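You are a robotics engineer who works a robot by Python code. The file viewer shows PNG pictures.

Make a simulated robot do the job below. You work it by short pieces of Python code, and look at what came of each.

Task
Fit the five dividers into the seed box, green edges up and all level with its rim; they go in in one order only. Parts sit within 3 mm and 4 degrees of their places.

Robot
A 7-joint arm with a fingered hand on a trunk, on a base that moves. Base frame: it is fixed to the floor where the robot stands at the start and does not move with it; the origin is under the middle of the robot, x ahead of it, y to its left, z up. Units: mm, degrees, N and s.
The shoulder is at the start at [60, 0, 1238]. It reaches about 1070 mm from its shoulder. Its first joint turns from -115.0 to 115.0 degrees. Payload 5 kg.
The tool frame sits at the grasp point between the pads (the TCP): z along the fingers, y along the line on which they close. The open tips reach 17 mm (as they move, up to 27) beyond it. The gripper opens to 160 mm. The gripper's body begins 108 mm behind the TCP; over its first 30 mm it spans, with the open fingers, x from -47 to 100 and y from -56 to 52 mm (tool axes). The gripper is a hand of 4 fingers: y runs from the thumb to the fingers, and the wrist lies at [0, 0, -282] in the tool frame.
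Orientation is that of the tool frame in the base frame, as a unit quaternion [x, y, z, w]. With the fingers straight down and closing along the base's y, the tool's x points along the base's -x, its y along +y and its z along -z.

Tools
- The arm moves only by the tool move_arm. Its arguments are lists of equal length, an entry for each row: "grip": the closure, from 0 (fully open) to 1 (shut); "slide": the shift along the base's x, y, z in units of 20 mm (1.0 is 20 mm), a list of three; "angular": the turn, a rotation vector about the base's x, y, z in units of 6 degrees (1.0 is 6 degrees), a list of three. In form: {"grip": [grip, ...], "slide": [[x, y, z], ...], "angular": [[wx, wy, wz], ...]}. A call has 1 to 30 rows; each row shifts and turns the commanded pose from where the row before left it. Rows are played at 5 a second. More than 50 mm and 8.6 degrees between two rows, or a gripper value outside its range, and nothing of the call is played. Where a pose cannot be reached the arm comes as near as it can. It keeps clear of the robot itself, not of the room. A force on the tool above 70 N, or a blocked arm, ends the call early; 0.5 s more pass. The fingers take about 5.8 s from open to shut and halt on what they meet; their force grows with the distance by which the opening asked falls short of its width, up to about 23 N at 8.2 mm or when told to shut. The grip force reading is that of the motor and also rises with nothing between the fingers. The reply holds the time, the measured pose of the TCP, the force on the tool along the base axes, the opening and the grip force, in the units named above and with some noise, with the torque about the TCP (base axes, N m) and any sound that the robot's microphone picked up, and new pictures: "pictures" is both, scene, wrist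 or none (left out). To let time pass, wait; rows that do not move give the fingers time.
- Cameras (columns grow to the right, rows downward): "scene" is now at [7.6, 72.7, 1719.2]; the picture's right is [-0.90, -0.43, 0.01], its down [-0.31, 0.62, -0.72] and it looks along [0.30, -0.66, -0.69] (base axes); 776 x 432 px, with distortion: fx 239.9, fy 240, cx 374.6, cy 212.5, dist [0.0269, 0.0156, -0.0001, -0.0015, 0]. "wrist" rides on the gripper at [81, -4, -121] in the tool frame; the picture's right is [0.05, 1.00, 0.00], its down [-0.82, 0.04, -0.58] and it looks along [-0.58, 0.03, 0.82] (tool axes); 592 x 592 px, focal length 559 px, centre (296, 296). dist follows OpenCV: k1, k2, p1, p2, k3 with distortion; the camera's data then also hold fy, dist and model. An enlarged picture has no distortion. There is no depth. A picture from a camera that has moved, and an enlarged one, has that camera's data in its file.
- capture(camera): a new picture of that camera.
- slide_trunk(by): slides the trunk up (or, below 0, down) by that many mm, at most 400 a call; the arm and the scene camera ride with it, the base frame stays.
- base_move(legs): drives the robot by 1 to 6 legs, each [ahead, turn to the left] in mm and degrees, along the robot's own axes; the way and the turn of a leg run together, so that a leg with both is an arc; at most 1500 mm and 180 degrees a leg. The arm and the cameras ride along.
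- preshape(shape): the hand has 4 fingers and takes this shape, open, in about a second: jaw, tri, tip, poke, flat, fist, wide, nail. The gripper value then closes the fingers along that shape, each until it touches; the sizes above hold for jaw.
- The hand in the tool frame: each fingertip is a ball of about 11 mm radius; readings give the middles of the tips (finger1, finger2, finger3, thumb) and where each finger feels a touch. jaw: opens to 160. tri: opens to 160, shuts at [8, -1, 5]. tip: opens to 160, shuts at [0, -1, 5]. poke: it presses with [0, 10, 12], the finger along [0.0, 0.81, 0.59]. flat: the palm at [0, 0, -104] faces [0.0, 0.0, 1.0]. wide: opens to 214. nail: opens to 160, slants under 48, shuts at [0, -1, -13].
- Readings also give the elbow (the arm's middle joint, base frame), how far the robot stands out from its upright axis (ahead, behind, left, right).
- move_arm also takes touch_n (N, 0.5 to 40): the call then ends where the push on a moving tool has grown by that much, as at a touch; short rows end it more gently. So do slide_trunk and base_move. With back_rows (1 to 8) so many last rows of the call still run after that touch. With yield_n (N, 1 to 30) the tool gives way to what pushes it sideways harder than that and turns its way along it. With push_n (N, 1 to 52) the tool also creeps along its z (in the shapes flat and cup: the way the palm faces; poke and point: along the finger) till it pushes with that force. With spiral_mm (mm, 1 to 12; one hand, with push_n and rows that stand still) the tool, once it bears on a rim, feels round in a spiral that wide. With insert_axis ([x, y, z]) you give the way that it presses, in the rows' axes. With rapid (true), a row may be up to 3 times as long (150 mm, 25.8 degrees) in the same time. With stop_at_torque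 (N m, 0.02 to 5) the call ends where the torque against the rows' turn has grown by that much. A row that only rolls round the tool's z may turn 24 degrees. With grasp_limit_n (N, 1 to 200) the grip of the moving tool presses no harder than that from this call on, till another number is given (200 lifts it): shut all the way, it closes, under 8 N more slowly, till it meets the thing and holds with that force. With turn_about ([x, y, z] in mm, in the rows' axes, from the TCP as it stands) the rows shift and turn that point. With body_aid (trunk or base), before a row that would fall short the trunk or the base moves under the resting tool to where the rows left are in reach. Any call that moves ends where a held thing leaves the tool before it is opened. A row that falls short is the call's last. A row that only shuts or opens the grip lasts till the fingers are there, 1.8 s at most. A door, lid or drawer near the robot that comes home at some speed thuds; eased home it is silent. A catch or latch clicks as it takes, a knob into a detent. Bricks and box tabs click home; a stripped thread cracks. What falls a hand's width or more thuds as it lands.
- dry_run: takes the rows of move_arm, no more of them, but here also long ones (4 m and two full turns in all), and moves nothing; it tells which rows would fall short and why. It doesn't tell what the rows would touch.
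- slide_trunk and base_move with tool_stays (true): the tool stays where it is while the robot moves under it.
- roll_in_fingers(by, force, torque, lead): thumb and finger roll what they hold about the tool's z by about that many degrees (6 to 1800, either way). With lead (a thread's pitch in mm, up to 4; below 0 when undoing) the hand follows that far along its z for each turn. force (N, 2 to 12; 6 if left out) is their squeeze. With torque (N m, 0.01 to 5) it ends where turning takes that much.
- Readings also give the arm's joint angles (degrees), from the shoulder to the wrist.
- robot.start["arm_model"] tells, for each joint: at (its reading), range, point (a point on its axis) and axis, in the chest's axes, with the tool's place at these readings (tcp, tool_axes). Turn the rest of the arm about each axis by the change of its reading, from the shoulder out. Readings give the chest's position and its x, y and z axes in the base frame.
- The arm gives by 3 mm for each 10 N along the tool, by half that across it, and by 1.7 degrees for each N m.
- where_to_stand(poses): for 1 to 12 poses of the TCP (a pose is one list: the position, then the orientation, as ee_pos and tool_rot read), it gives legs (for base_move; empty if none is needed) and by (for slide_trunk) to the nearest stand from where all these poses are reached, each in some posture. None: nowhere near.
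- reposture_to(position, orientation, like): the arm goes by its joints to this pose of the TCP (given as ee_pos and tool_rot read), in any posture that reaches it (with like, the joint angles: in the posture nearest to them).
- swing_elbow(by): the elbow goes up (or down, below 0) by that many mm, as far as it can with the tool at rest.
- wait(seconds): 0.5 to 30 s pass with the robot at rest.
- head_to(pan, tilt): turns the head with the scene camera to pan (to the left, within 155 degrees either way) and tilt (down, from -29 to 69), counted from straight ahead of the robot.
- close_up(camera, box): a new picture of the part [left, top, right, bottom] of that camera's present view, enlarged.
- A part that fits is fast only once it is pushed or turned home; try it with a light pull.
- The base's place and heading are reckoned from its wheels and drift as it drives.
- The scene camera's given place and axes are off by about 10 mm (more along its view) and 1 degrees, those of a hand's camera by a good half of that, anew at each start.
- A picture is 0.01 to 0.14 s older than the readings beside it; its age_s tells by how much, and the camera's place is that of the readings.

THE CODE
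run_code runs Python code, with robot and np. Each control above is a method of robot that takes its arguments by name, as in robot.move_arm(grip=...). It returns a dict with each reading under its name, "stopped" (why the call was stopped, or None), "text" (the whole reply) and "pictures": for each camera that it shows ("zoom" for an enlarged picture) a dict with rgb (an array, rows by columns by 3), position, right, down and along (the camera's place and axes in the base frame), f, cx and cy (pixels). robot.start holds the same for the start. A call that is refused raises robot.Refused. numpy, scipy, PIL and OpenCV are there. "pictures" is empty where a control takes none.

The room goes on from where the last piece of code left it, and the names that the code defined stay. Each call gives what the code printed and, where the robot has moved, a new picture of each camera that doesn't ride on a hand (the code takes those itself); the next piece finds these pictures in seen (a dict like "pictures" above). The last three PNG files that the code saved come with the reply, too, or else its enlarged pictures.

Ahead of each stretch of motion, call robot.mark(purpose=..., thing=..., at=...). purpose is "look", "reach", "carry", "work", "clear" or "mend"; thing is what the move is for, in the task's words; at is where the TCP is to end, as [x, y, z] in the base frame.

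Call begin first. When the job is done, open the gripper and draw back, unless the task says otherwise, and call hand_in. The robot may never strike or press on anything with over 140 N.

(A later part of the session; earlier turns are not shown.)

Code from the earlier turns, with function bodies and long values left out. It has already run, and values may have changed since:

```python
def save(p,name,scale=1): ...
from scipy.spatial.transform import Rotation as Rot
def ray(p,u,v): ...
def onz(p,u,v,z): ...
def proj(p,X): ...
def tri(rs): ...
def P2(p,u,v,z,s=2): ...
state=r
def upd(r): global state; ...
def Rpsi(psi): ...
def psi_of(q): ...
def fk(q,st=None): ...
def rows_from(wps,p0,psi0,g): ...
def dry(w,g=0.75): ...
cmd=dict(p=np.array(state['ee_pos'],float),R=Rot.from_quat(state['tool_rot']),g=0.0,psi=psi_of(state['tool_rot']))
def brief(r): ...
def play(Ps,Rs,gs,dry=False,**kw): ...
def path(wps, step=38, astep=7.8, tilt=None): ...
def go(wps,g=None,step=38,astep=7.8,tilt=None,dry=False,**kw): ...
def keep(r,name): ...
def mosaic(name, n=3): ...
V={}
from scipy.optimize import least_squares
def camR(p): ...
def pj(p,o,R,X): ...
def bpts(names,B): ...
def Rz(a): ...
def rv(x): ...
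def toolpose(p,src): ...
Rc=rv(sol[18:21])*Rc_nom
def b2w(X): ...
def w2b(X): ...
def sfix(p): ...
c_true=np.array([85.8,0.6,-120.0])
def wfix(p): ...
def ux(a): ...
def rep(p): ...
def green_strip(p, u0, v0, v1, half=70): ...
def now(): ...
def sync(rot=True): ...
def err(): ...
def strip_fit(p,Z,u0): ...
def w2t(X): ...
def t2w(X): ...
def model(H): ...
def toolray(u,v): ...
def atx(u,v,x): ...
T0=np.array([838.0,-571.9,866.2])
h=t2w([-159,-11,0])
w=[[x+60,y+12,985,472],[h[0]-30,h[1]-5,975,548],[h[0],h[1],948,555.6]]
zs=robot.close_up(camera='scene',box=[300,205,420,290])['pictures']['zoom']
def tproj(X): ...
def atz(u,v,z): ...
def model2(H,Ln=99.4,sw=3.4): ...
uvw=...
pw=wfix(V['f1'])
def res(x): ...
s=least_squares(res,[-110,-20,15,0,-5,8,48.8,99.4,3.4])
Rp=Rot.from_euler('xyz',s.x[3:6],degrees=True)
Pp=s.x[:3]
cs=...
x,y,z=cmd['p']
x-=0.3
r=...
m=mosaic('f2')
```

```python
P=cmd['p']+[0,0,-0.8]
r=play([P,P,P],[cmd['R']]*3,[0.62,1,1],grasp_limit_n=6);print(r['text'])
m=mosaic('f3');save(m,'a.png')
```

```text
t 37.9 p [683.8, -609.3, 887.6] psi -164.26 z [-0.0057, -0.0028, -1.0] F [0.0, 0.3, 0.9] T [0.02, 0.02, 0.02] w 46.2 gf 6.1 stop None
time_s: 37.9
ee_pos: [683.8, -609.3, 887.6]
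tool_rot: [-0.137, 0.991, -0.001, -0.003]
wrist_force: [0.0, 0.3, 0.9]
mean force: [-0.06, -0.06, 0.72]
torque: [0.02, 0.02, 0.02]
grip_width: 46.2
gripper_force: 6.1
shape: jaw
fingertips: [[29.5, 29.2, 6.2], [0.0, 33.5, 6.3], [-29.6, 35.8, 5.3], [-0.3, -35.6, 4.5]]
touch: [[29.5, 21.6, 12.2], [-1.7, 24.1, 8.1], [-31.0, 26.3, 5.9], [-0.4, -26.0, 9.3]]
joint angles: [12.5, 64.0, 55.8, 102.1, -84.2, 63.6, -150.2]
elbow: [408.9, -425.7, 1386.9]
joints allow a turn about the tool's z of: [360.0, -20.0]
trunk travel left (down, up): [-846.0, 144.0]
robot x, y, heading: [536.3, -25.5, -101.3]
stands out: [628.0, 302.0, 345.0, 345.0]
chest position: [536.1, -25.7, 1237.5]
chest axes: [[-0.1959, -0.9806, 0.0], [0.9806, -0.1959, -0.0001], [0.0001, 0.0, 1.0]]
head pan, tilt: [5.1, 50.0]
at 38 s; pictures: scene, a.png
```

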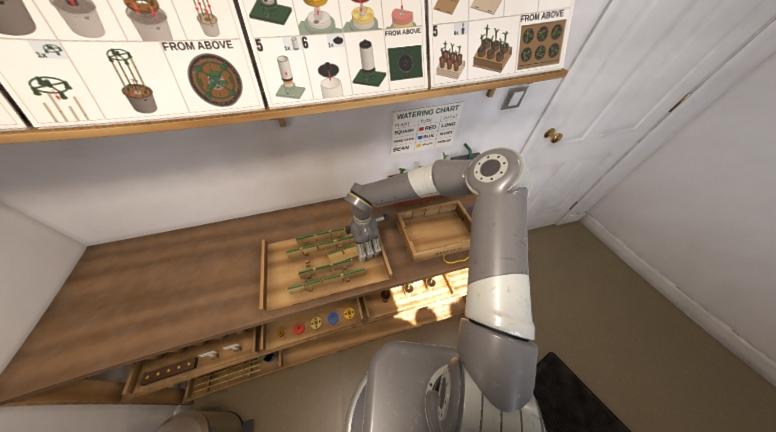

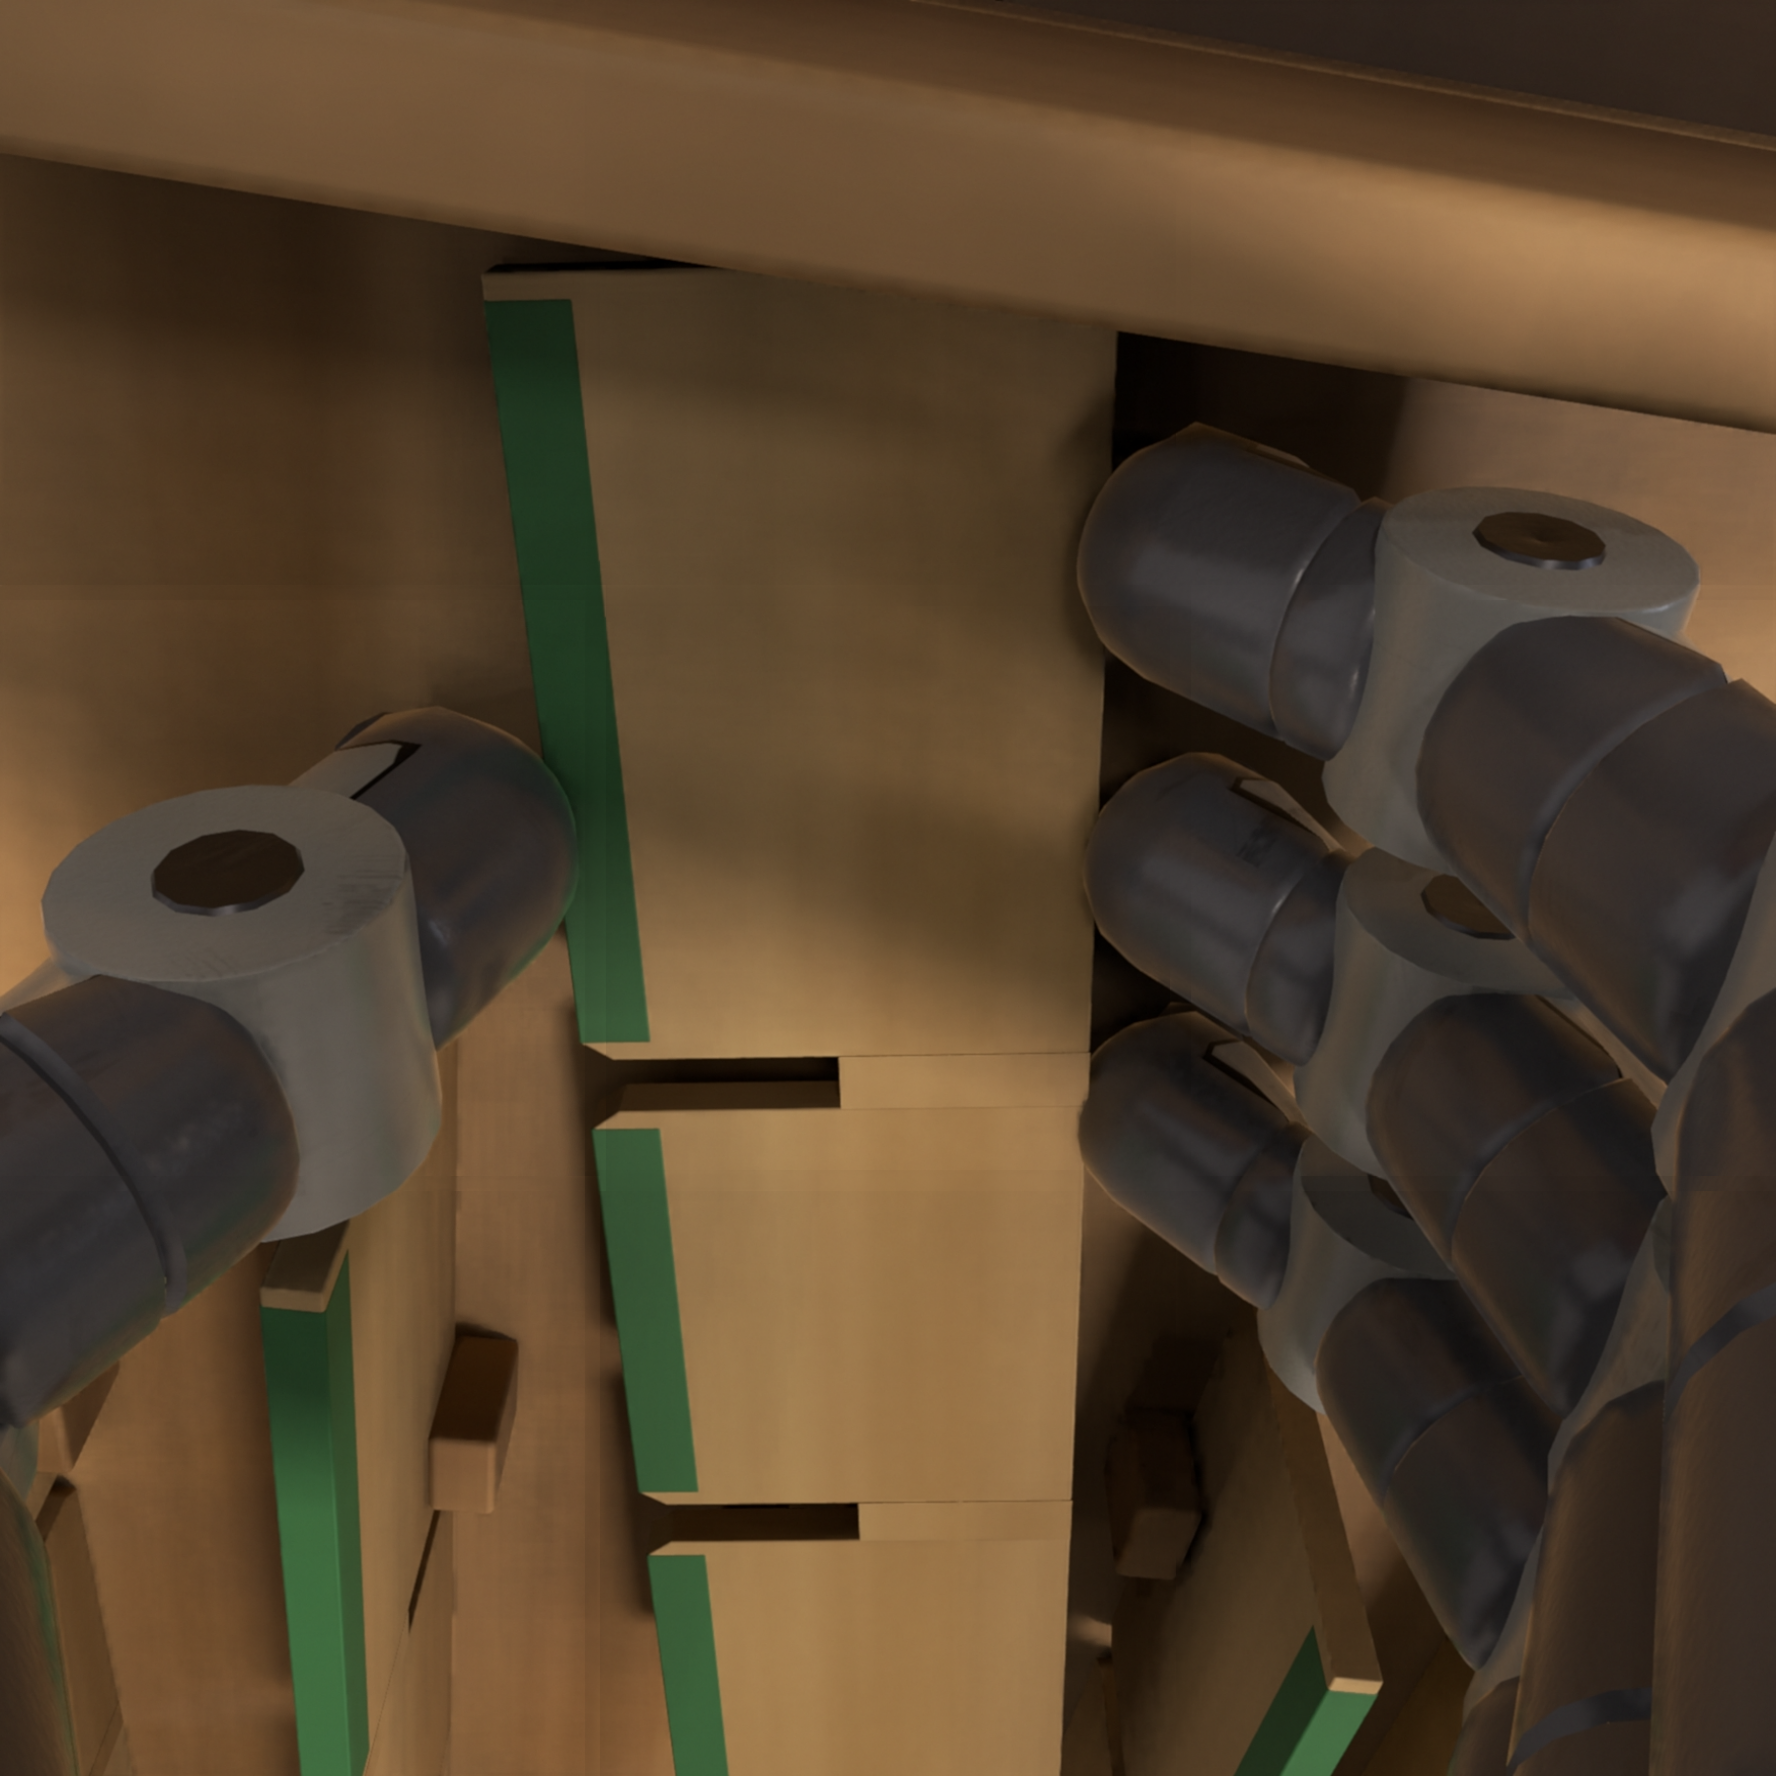

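```python
x,y,z=cmd['p']
robot.mark(purpose='mend',thing='fallen divider',at=[float(x),float(y),960])
r=play([[x+.3,y,z+3],[x+1,y,z+7],[x+1.5,y,z+10]],[cmd['R']]*3,[1,1,1]);print(r['text'])
m=mosaic('f4');save(m,'a.png')
```

```text
t 38.9 p [683.9, -611.6, 895.8] psi -164.26 z [-0.0054, -0.0048, -1.0] F [0.1, -0.7, 0.1] T [0.02, 0.0, 0.01] w 34.3 gf 0.1 stop stopped in row 3: the held thing left the tool; the commanded pose is now the measured one
time_s: 38.9
ee_pos: [683.9, -611.6, 895.8]
tool_rot: [-0.137, 0.991, -0.002, -0.003]
wrist_force: [0.1, -0.7, 0.1]
torque: [0.02, 0.0, 0.01]
grip_width: 34.3
gripper_force: 0.1
shape: jaw
fingertips: [[30.3, 24.3, 5.9], [-0.2, 25.3, 5.8], [-30.0, 30.0, 6.5], [-0.4, -29.4, 3.9]]
joint angles: [12.7, 63.2, 56.3, 102.2, -83.5, 64.2, -150.8]
elbow: [410.9, -422.8, 1393.0]
joints allow a turn about the tool's z of: [360.0, -20.0]
trunk travel left (down, up): [-846.0, 144.0]
robot x, y, heading: [536.3, -25.5, -101.3]
stands out: [624.0, 302.0, 345.0, 345.0]
chest position: [536.1, -25.8, 1237.5]
chest axes: [[-0.1959, -0.9806, -0.0001], [0.9806, -0.1959, -0.0001], [0.0001, -0.0001, 1.0]]
head pan, tilt: [5.1, 50.0]
stopped in row 3: the held thing left the tool; the commanded pose is now the measured one
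at 39 s; pictures: scene, a.png
```

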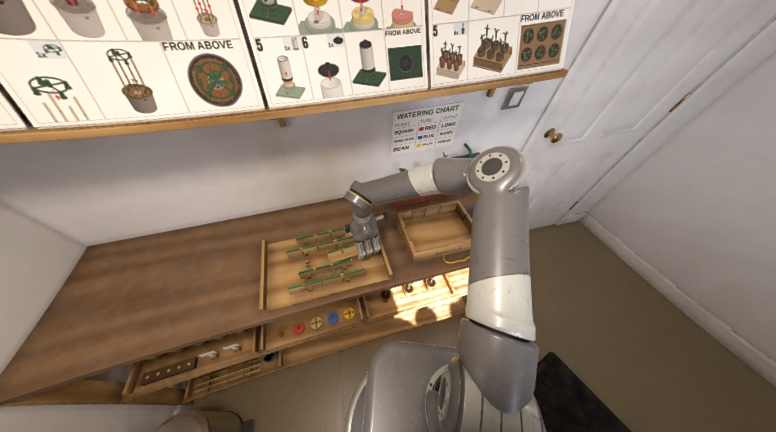

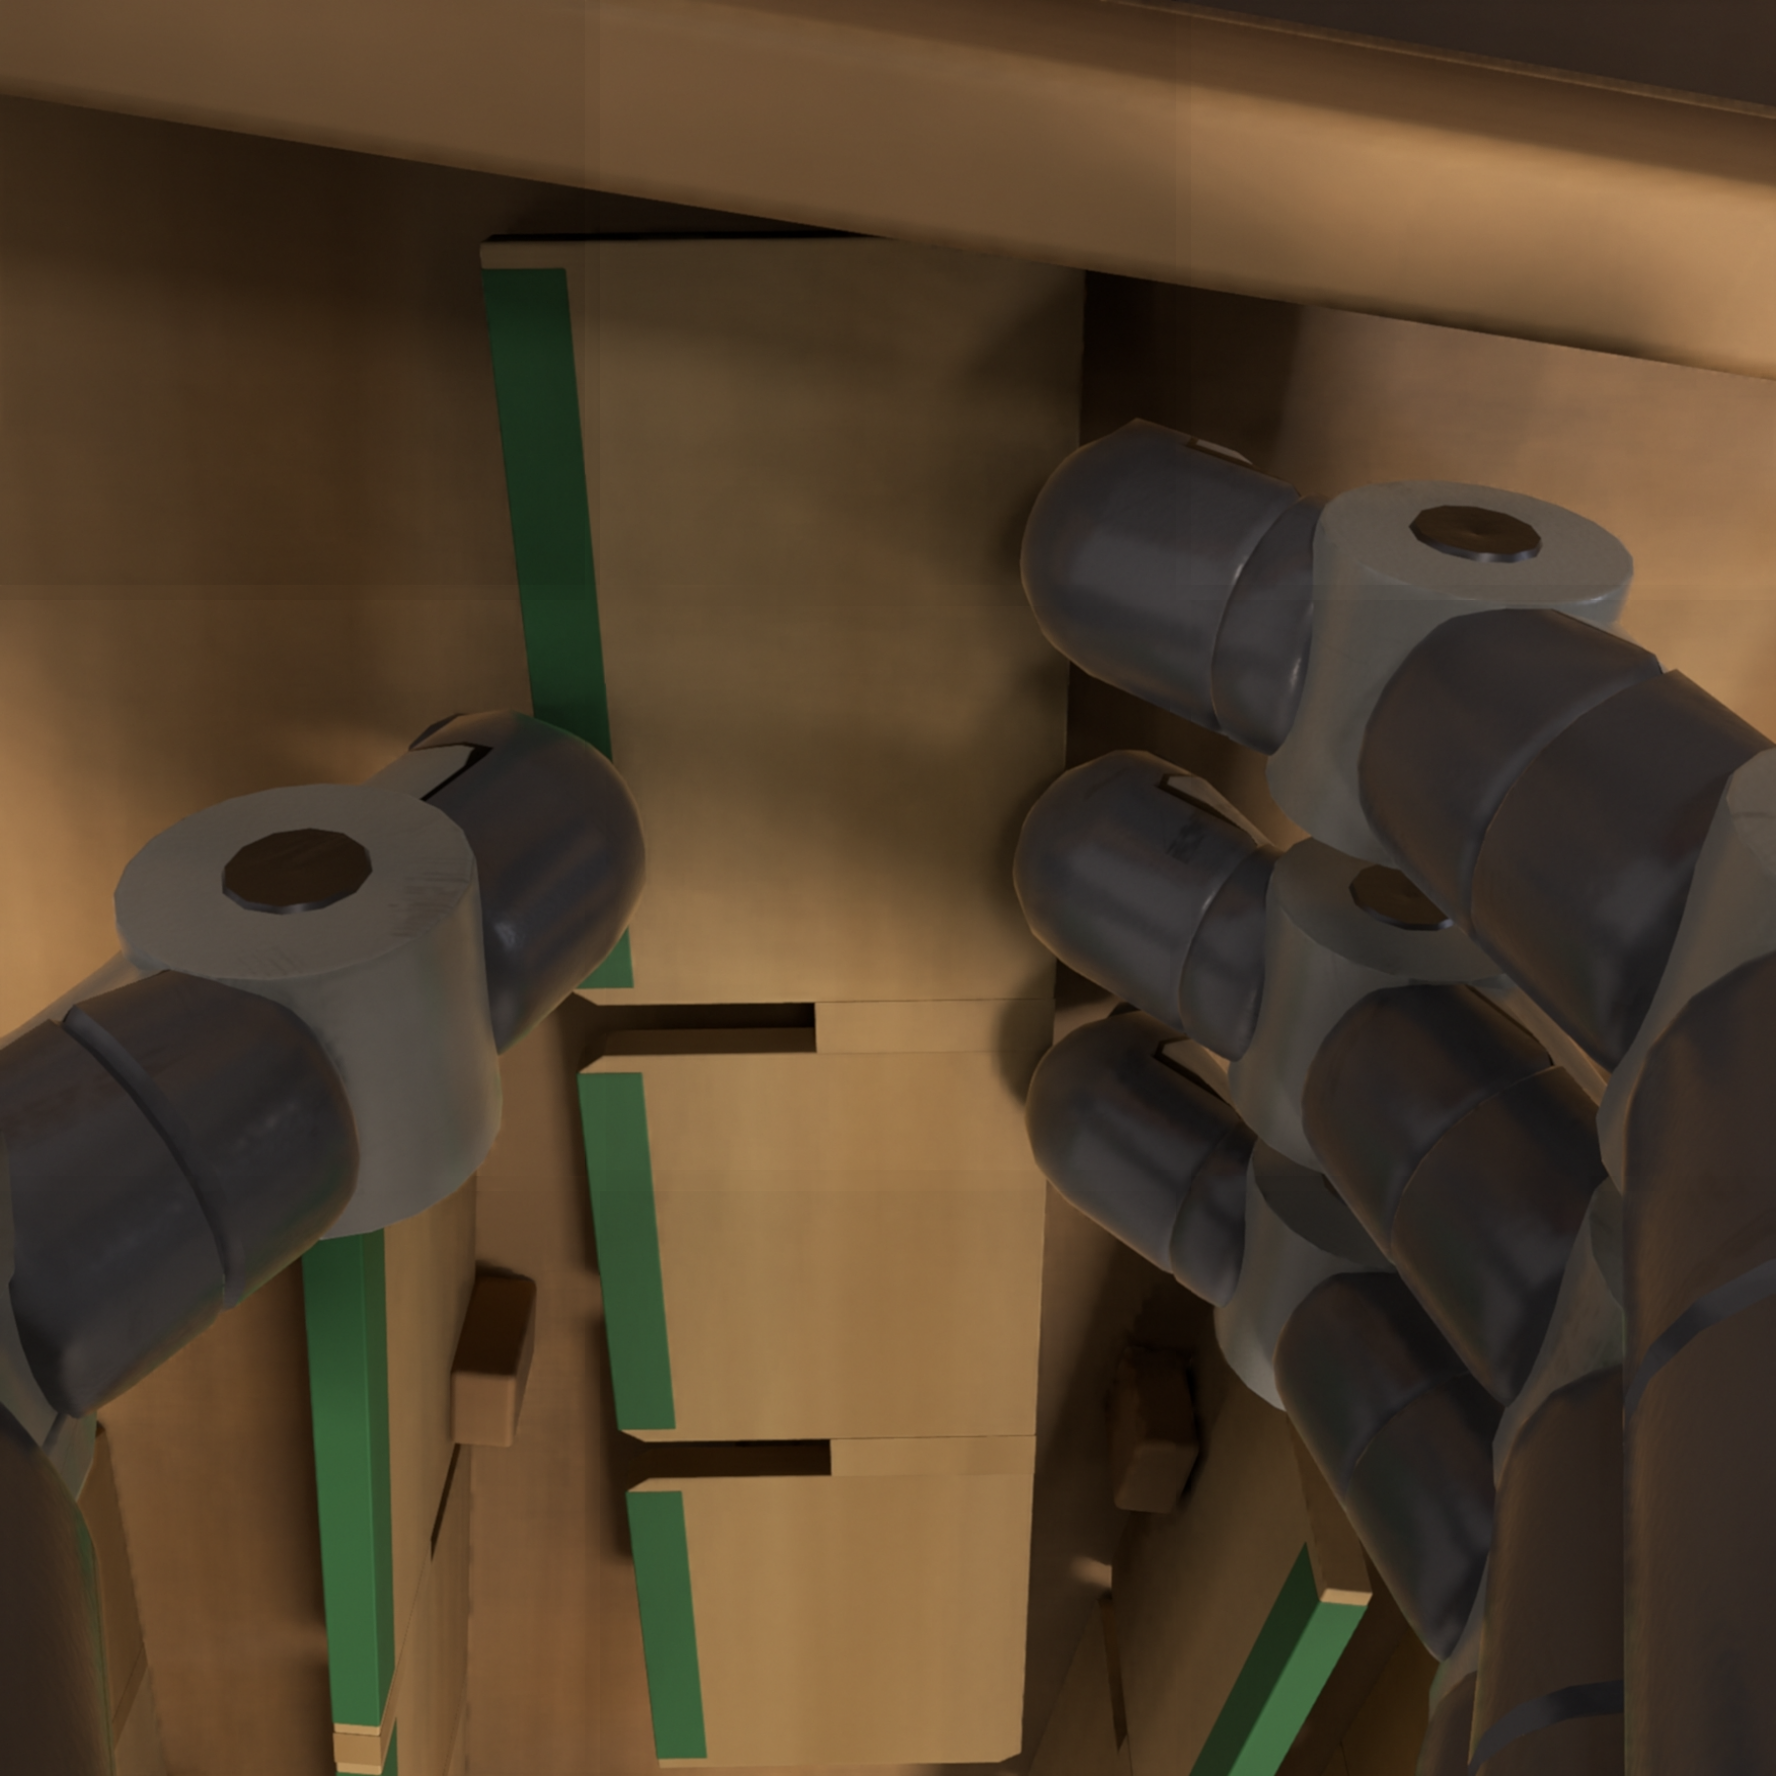

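```python
def plate_pose(pts,x0):
    X=np.array([q[0] for q in pts],float);uv=np.array([q[1] for q in pts],float)
    s=least_squares(lambda x:(tproj(Rot.from_euler('xyz',x[3:6],degrees=True).apply(X)+x[:3])-uv).ravel(),x0)
    print(s.x,'rms',np.sqrt(np.mean(s.fun**2)));return s.x[:3],Rot.from_euler('xyz',s.x[3:6],degrees=True)
# plate coords here: x=s (toward the right end), y from green edge to bottom edge, z down
pts=[((99.3,0,0),(480,245)),((16.9,0,0),(578,1074)),((-34.9,0,0),(618,1430)),((-45.4,0,0),(626,1493)),((-99.3,0,0),(659,1767)),((25.3,25.3,0),(815,1002)),((19,25.3,0),(816,1053)),((-37,25.3,0),(831,1439)),((-43.3,25.3,0),(832,1476)),((25.3,50,0),(1055,999)),((-37,50,0),(1036,1435)),((-43.3,50,0),(1035,1473))]
Pp,Rp=plate_pose(pts,[-48,-22,10,0,-6,-5])
for s_ in (99,78,48,18,-38,-99): print(s_,Rp.apply([s_,0,0])+Pp,Rp.apply([s_,50,0])+Pp)
zf=(Rp.apply([98,50,5])+Pp)[2];print('floor z',zf)
print('D4 block',atz(453,1444,zf-16),atz(511,1446,zf-16),atz(516,1376,zf-16),atz(536,1280,zf))
print('D2 block',atz(1114,1508,zf-16),atz(1176,1512,zf-16),atz(1126,1438,zf-16),atz(1130,1345,zf))
print('D2 top end',atz(1346,1592,zf-50),'wall',atz(0,95,zf-35),atz(1775,380,zf-35))
print(state['ee_pos'],cmd['p'],cmd['psi'])
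save(robot.close_up(camera='scene',box=[315,222,400,275])['pictures']['zoom'],'b.png',2)
```

```text
[-50.31 -25.63  11.39   1.09  -6.67  -3.41] rms 0.7502729229374662
99 [ 47.84 -31.48  22.89] [50.71 18.42 23.83]
78 [ 27.02 -30.24  20.45] [29.89 19.67 21.39]
48 [ -2.72 -28.47  16.96] [ 0.14 21.44 17.91]
18 [-32.47 -26.7   13.48] [-29.6   23.21  14.42]
-38 [-87.99 -23.39   6.97] [-85.12  26.52   7.92]
-99 [-148.47  -19.78   -0.12] [-145.6    30.13    0.83]
floor z 28.683319318671067
D4 block [-95.98 -45.72  12.68] [-95.99 -38.44  12.68] [-82.29 -36.75  12.68] [-83.17 -37.17  28.68]
D2 block [-104.73   39.21   12.68] [-105.15   47.42   12.68] [-90.21  38.87  12.68] [-91.73  41.43  28.68]
D2 top end [-68.69  54.69 -21.32] wall [ 63.32 -53.98  -6.32] [51.34 62.51 -6.32]
[683.9, -611.6, 895.8] [ 683.9 -611.6  895.8] 555.6284234180157
at 39 s; pictures: b.png
```

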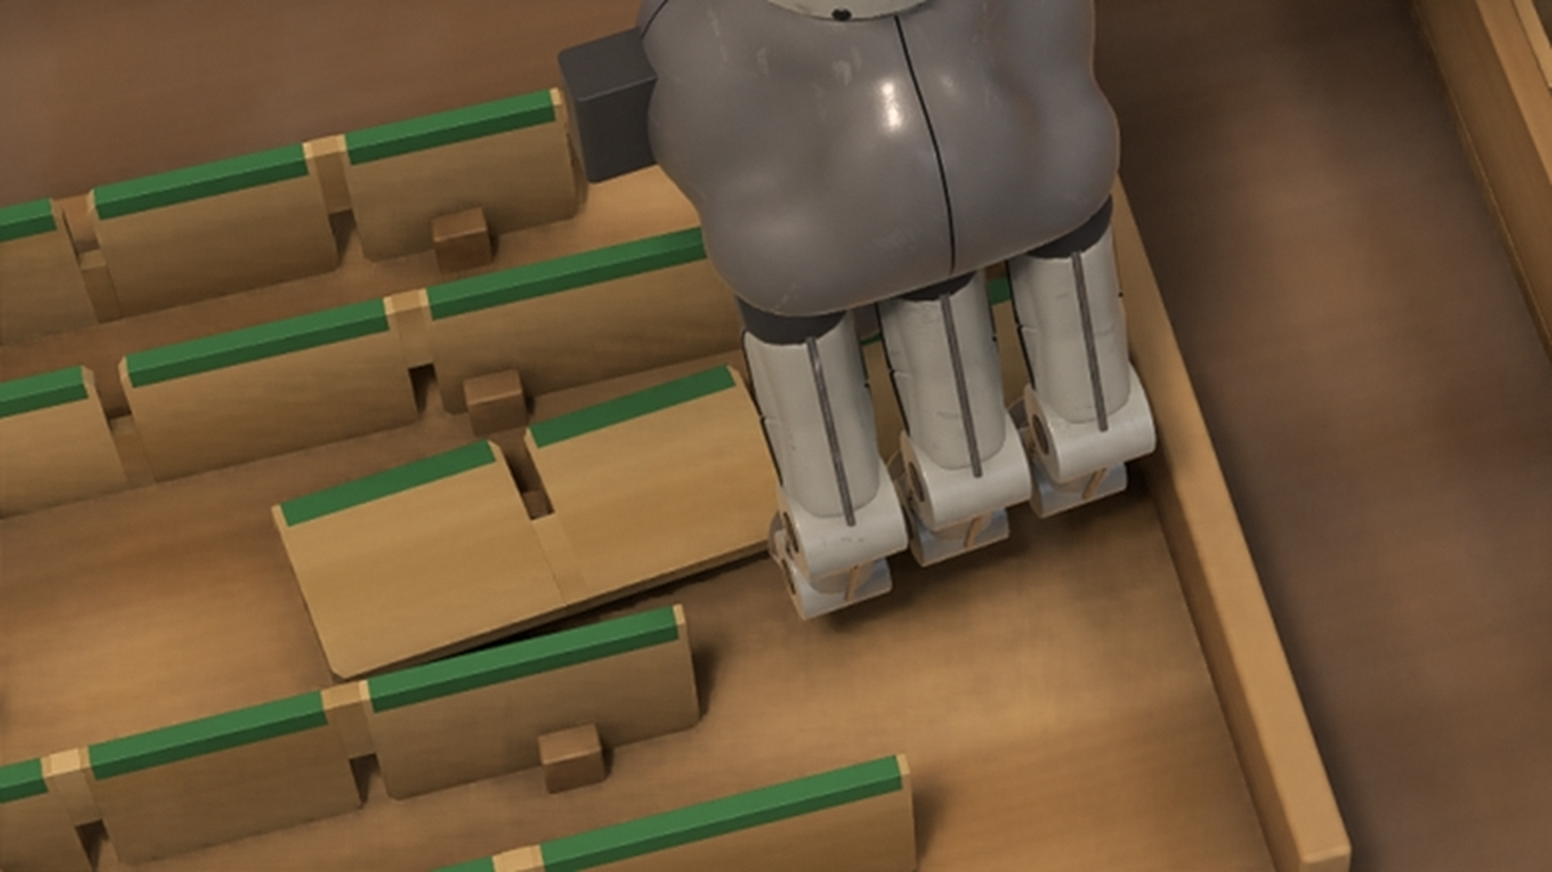

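```python
P0=cmd['p'].copy();R0=Rpsi(555.65);cmd['psi']=555.65
def T(y,z,x=0): return P0+R0.apply([x,y,z])
robot.mark(purpose='mend',thing='fallen divider',at=T(18,4).tolist())
r=play([T(-1,-2),T(-3.5,-2.5),T(-6,-2.5),T(-7.4,-2),T(-7.4,-0.5),T(-7.4,1),T(-7.4,2.2),T(-7.4,3.3),T(-7.4,4.3)],[R0]*9,[0.70]*9);print(r['text'])
m=mosaic('f5');save(m,'a.png',.66)
save(robot.close_up(camera='scene',box=[315,222,400,275])['pictures']['zoom'],'b.png',1.5)
```

```text
t 40.9 p [686.2, -617.3, 892.3] psi -164.26 z [-0.0057, -0.0028, -1.0] F [-0.4, 0.3, 0.2] T [0.0, -0.02, -0.01] w 48.2 gf 0.1 stop None
time_s: 40.9
ee_pos: [686.2, -617.3, 892.3]
tool_rot: [-0.137, 0.991, -0.001, -0.003]
wrist_force: [-0.4, 0.3, 0.2]
torque: [0.0, -0.02, -0.01]
grip_width: 48.2
gripper_force: 0.1
shape: jaw
fingertips: [[29.6, 34.0, 5.7], [0.2, 33.3, 6.5], [-29.7, 34.4, 6.7], [-0.4, -37.0, 4.4]]
touch: [-, -, [-31.1, 29.5, 15.8], -]
joint angles: [11.8, 64.0, 55.8, 100.4, -83.2, 64.5, -151.8]
elbow: [414.3, -425.0, 1386.0]
joints allow a turn about the tool's z of: [360.0, -20.0]
trunk travel left (down, up): [-846.0, 144.0]
robot x, y, heading: [536.3, -25.5, -101.3]
stands out: [635.0, 302.0, 345.0, 345.0]
chest position: [536.2, -25.8, 1237.4]
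chest axes: [[-0.1959, -0.9806, -0.0001], [0.9806, -0.1959, -0.0001], [0.0001, -0.0001, 1.0]]
head pan, tilt: [5.1, 50.0]
at 41 s; pictures: scene, a.png, b.png
```

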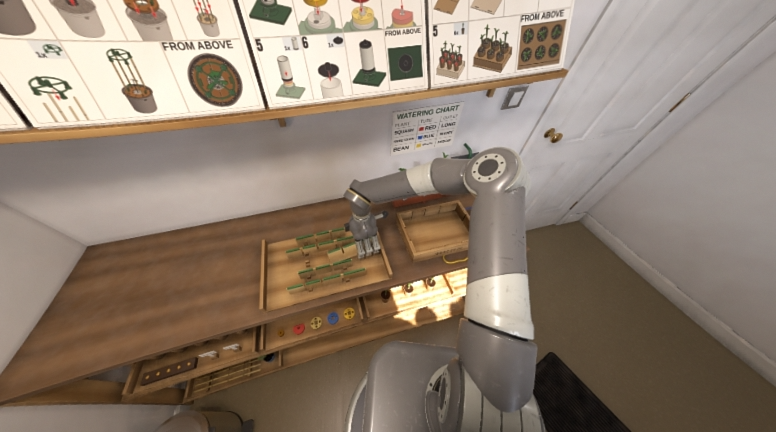

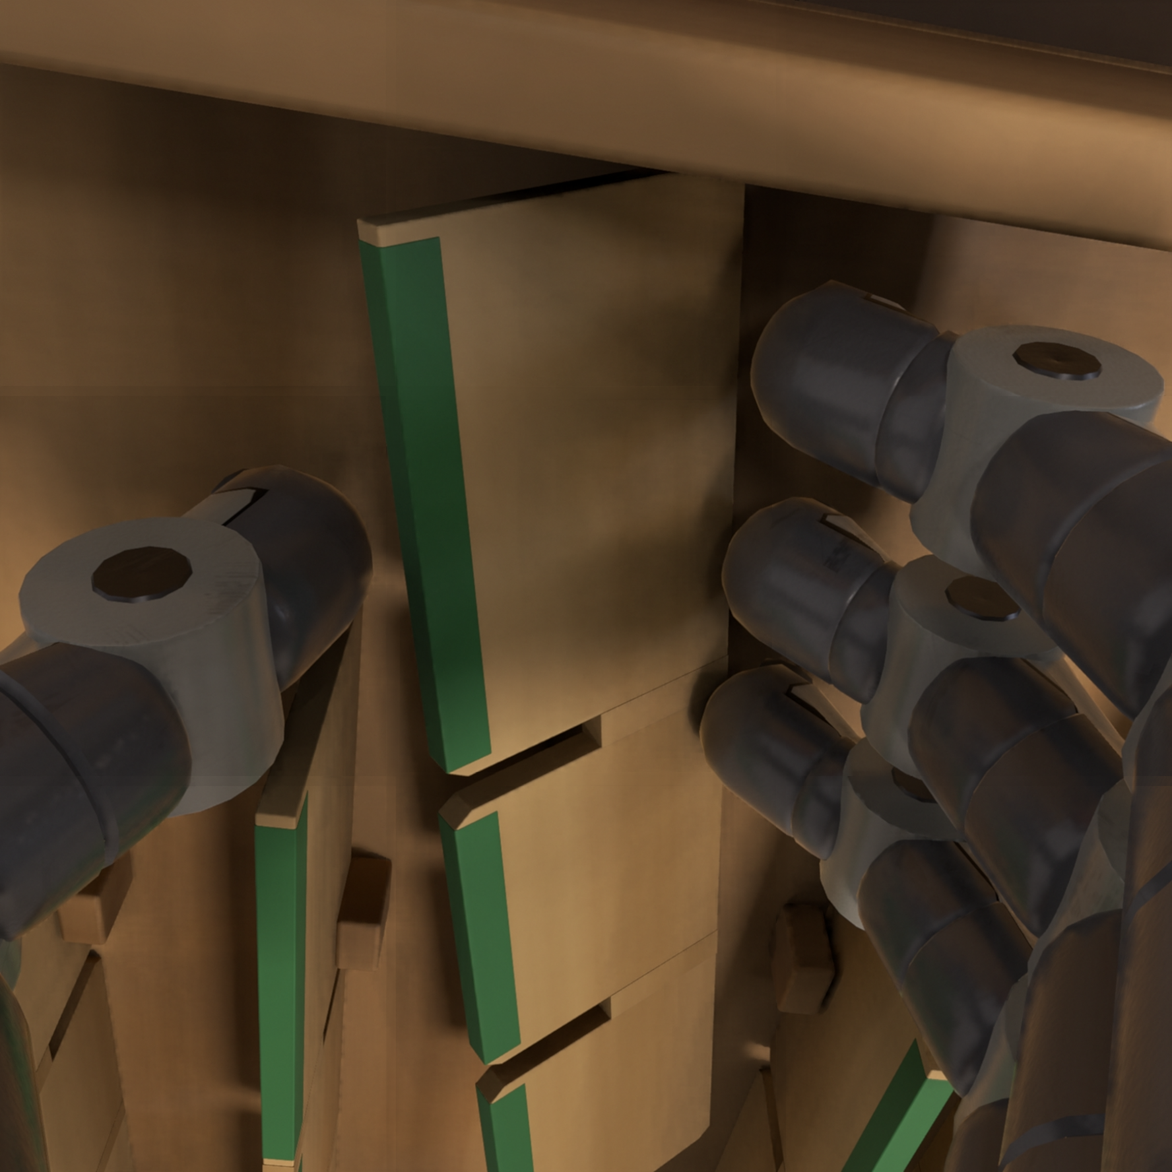

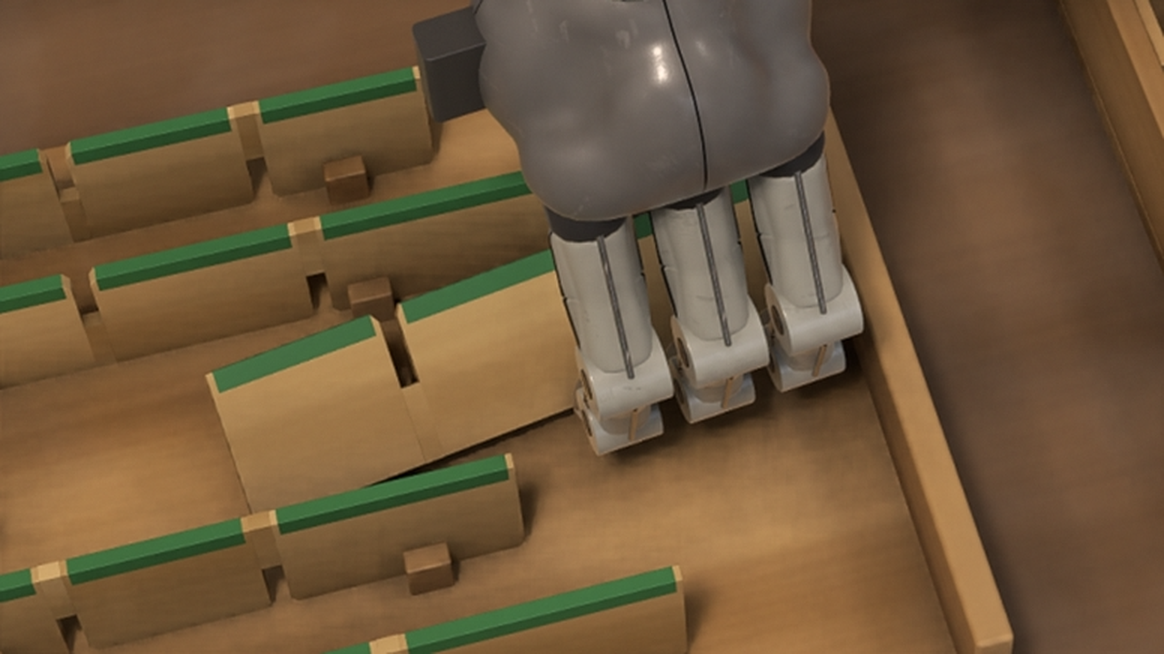

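```python
k=1776/1172
pts=[((99.3,0,0),(377,223)),((99.3,0,5),(357,219)),((27.4,0,0),(450,771)),((16.9,0,0),(456,829)),((16.9,0,5),(439,814)),((-34.9,0,0),(486,1064)),((-45.4,0,0),(491,1102)),((25.3,25.3,0),(600,715)),((19,25.3,0),(602,748)),((-37,25.3,0),(610,996)),((-43.3,25.3,0),(611,1019)),((25.3,50,0),(727,657)),((-37,50,0),(716,931))]
pts=[(a,(np.array(b)+.5)*k-.5) for a,b in pts]
Pp,Rp=plate_pose(pts,[-48,-15,-10,30,-6,-5])
for s_ in (99,78,48,18,-38,-99): print(s_,'green low',Rp.apply([s_,0,5])+Pp,'bot up',Rp.apply([s_,50,0])+Pp,'bot low',Rp.apply([s_,50,5])+Pp)
zf=(Rp.apply([98,50,5])+Pp)[2];print('floor',zf)
print('D4 block',atz(383*k,923*k,zf-16),atz(391*k,860*k,zf),'D4 end',atz(278*k,813*k,zf-50),'wall',atz(0,62*k,zf-35),atz(1775,250*k,zf-35))
```

```text
[-48.64 -10.68 -14.39  35.47  -4.    -4.82] rms 2.084414690513411
99 green low [ 49.25 -21.85  -3.43] bot up [51.18 21.76 21.45] bot low [50.65 18.9  25.52]
78 green low [ 28.37 -20.09  -4.89] bot up [30.31 23.52 19.99] bot low [29.78 20.66 24.05]
48 green low [ -1.45 -17.57  -6.98] bot up [ 0.48 26.04 17.9 ] bot low [-0.04 23.17 21.96]
18 green low [-31.27 -15.06  -9.07] bot up [-29.34  28.56  15.81] bot low [-29.86  25.69  19.87]
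-38 green low [-86.94 -10.36 -12.97] bot up [-85.    33.25  11.91] bot low [-85.53  30.38  15.97]
-99 green low [-147.57   -5.25  -17.22] bot up [-145.64   38.37    7.66] bot low [-146.17   35.5    11.72]
floor 25.446928569689387
D4 block [-81.99 -28.44   9.45] [-83.49 -29.41  25.45] D4 end [-17.42 -32.57 -24.55] wall [ 64.02 -52.41  -9.55] [52.39 60.72 -9.55]
at 41 s; pictures: none, as the robot has not moved
```

```python
P0=cmd['p'].copy()
ys=[1.7,3.6,5.6,7.7,10,12.4,14.9,17.4];zs_=[.5,1,1.3,1.5,1.5,1.5,1.5,1.5];gs=[0.70+0.025*(i+1) for i in range(8)]
r=play([T(a,b) for a,b in zip(ys,zs_)],[R0]*8,gs);print(r['fingertips'],r.get('touch'))
m=mosaic('f6');save(m,'a.png',.66)
save(robot.close_up(camera='scene',box=[315,222,400,275])['pictures']['zoom'],'b.png',1.5)
```

```text
t 43.1 p [681.2, -600.3, 889.9] psi -164.37 z [0.004, 0.0005, -1.0] F [-0.2, 0.3, 0.1] T [0.0, 0.0, -0.01] w 21.9 gf 4.6 stop None
[[30.1, 20.2, 5.7], [-0.6, 21.9, 5.9], [-29.7, 25.4, 6.6], [-0.3, -23.0, 4.0]] None
at 43 s; pictures: scene, a.png, b.png
```

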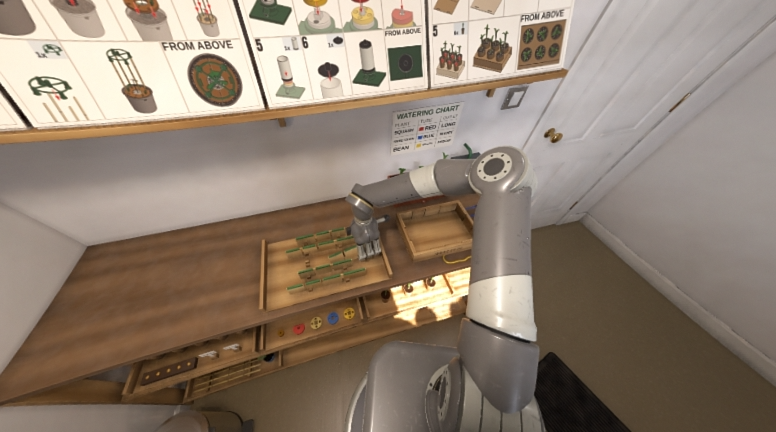

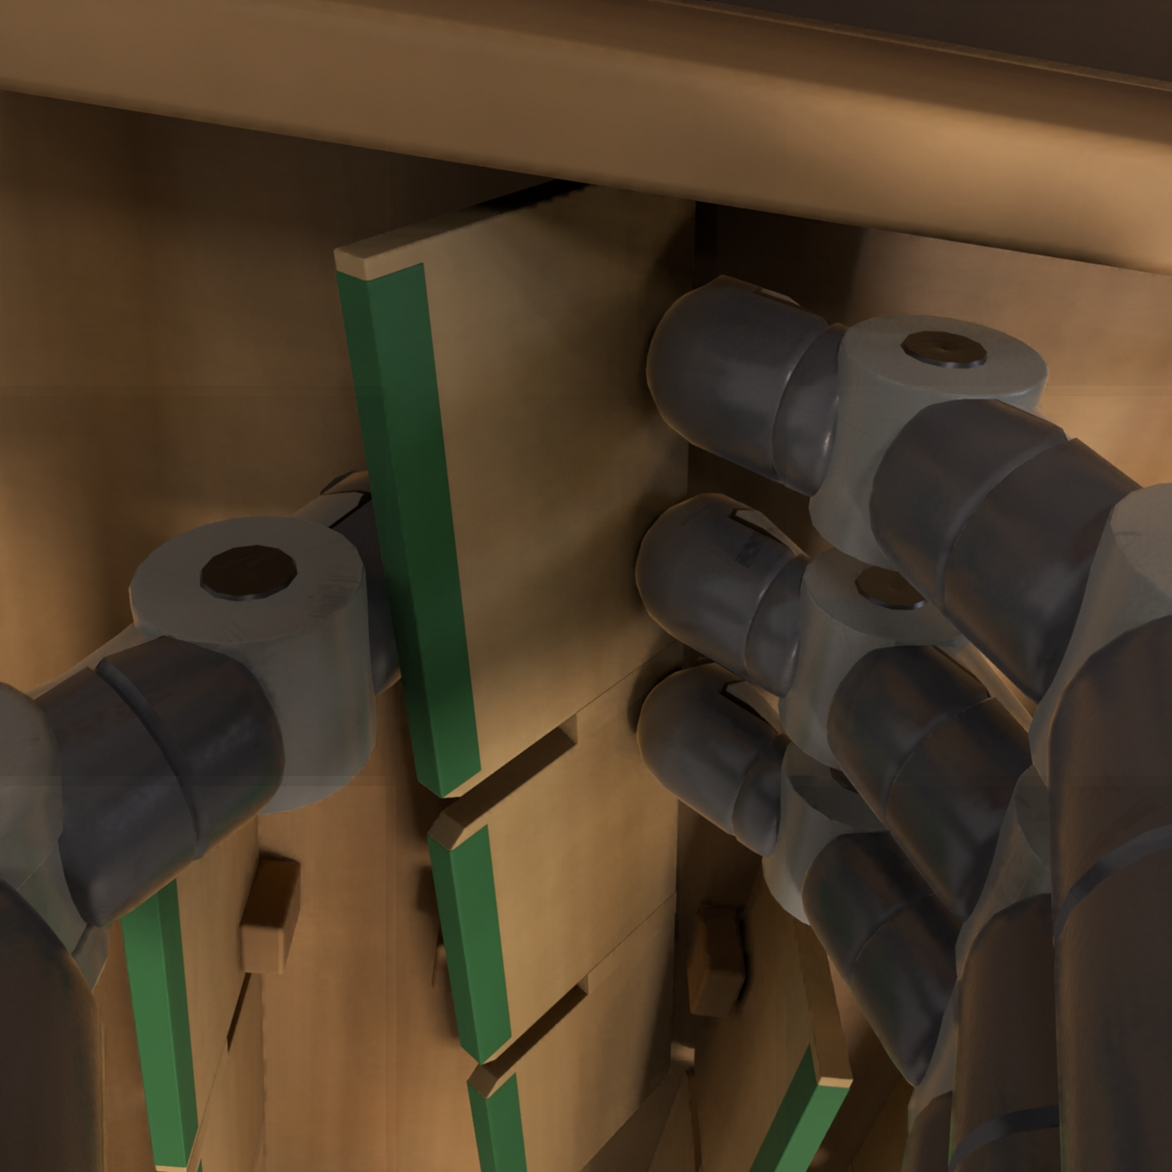

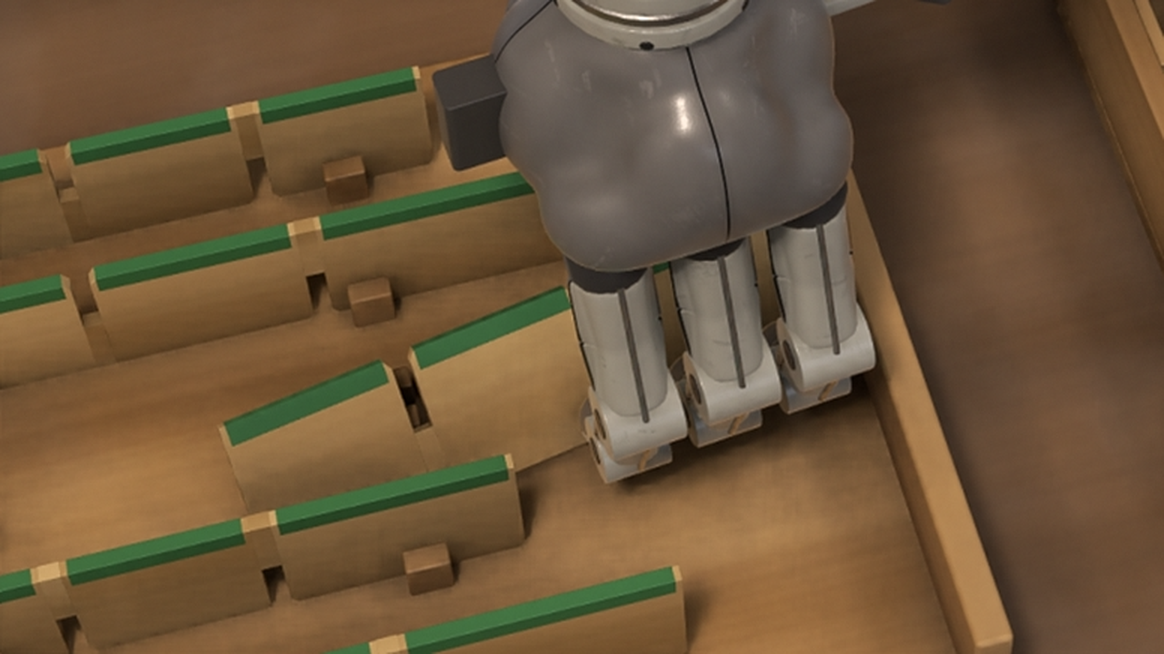

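```python
ys=[19,21,23,24.5,25.5,25.5,25.5]
r=play([T(a,1.2) for a in ys],[R0]*7,[1]*7,grasp_limit_n=6);print(r['text'])
m=mosaic('f7');save(m,'a.png')
save(robot.close_up(camera='scene',box=[315,222,400,275])['pictures']['zoom'],'b.png',1.5)
```

```text
t 45.0 p [681.3, -593.5, 891.0] psi -164.37 z [0.0037, 0.0025, -1.0] F [-0.2, 0.6, 0.1] T [0.01, 0.02, 0.05] w 7.4 gf 6.2 stop None
time_s: 45.0
ee_pos: [681.3, -593.5, 891.0]
tool_rot: [-0.136, 0.991, 0.001, 0.002]
wrist_force: [-0.2, 0.6, 0.1]
mean force: [0.15, 0.1, 0.37]
torque: [0.01, 0.02, 0.05]
grip_width: 7.4
gripper_force: 6.2
shape: jaw
fingertips: [[30.6, 12.9, 6.3], [-1.2, 13.2, 5.4], [-30.5, 14.1, 6.2], [-0.2, -12.6, 2.4]]
touch: [[30.4, 3.0, 5.5], -, [-31.5, 3.9, 5.9], [0.5, -1.1, 3.1]]
joint angles: [13.8, 62.5, 56.0, 105.3, -83.5, 62.1, -148.6]
elbow: [405.5, -416.8, 1397.0]
joints allow a turn about the tool's z of: [360.0, -20.0]
trunk travel left (down, up): [-846.0, 144.0]
robot x, y, heading: [536.3, -25.5, -101.3]
stands out: [600.0, 302.0, 345.0, 345.0]
chest position: [536.1, -25.7, 1237.5]
chest axes: [[-0.1959, -0.9806, 0.0], [0.9806, -0.1959, -0.0001], [0.0001, 0.0, 1.0]]
head pan, tilt: [5.1, 50.0]
at 45 s; pictures: scene, a.png, b.png
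```

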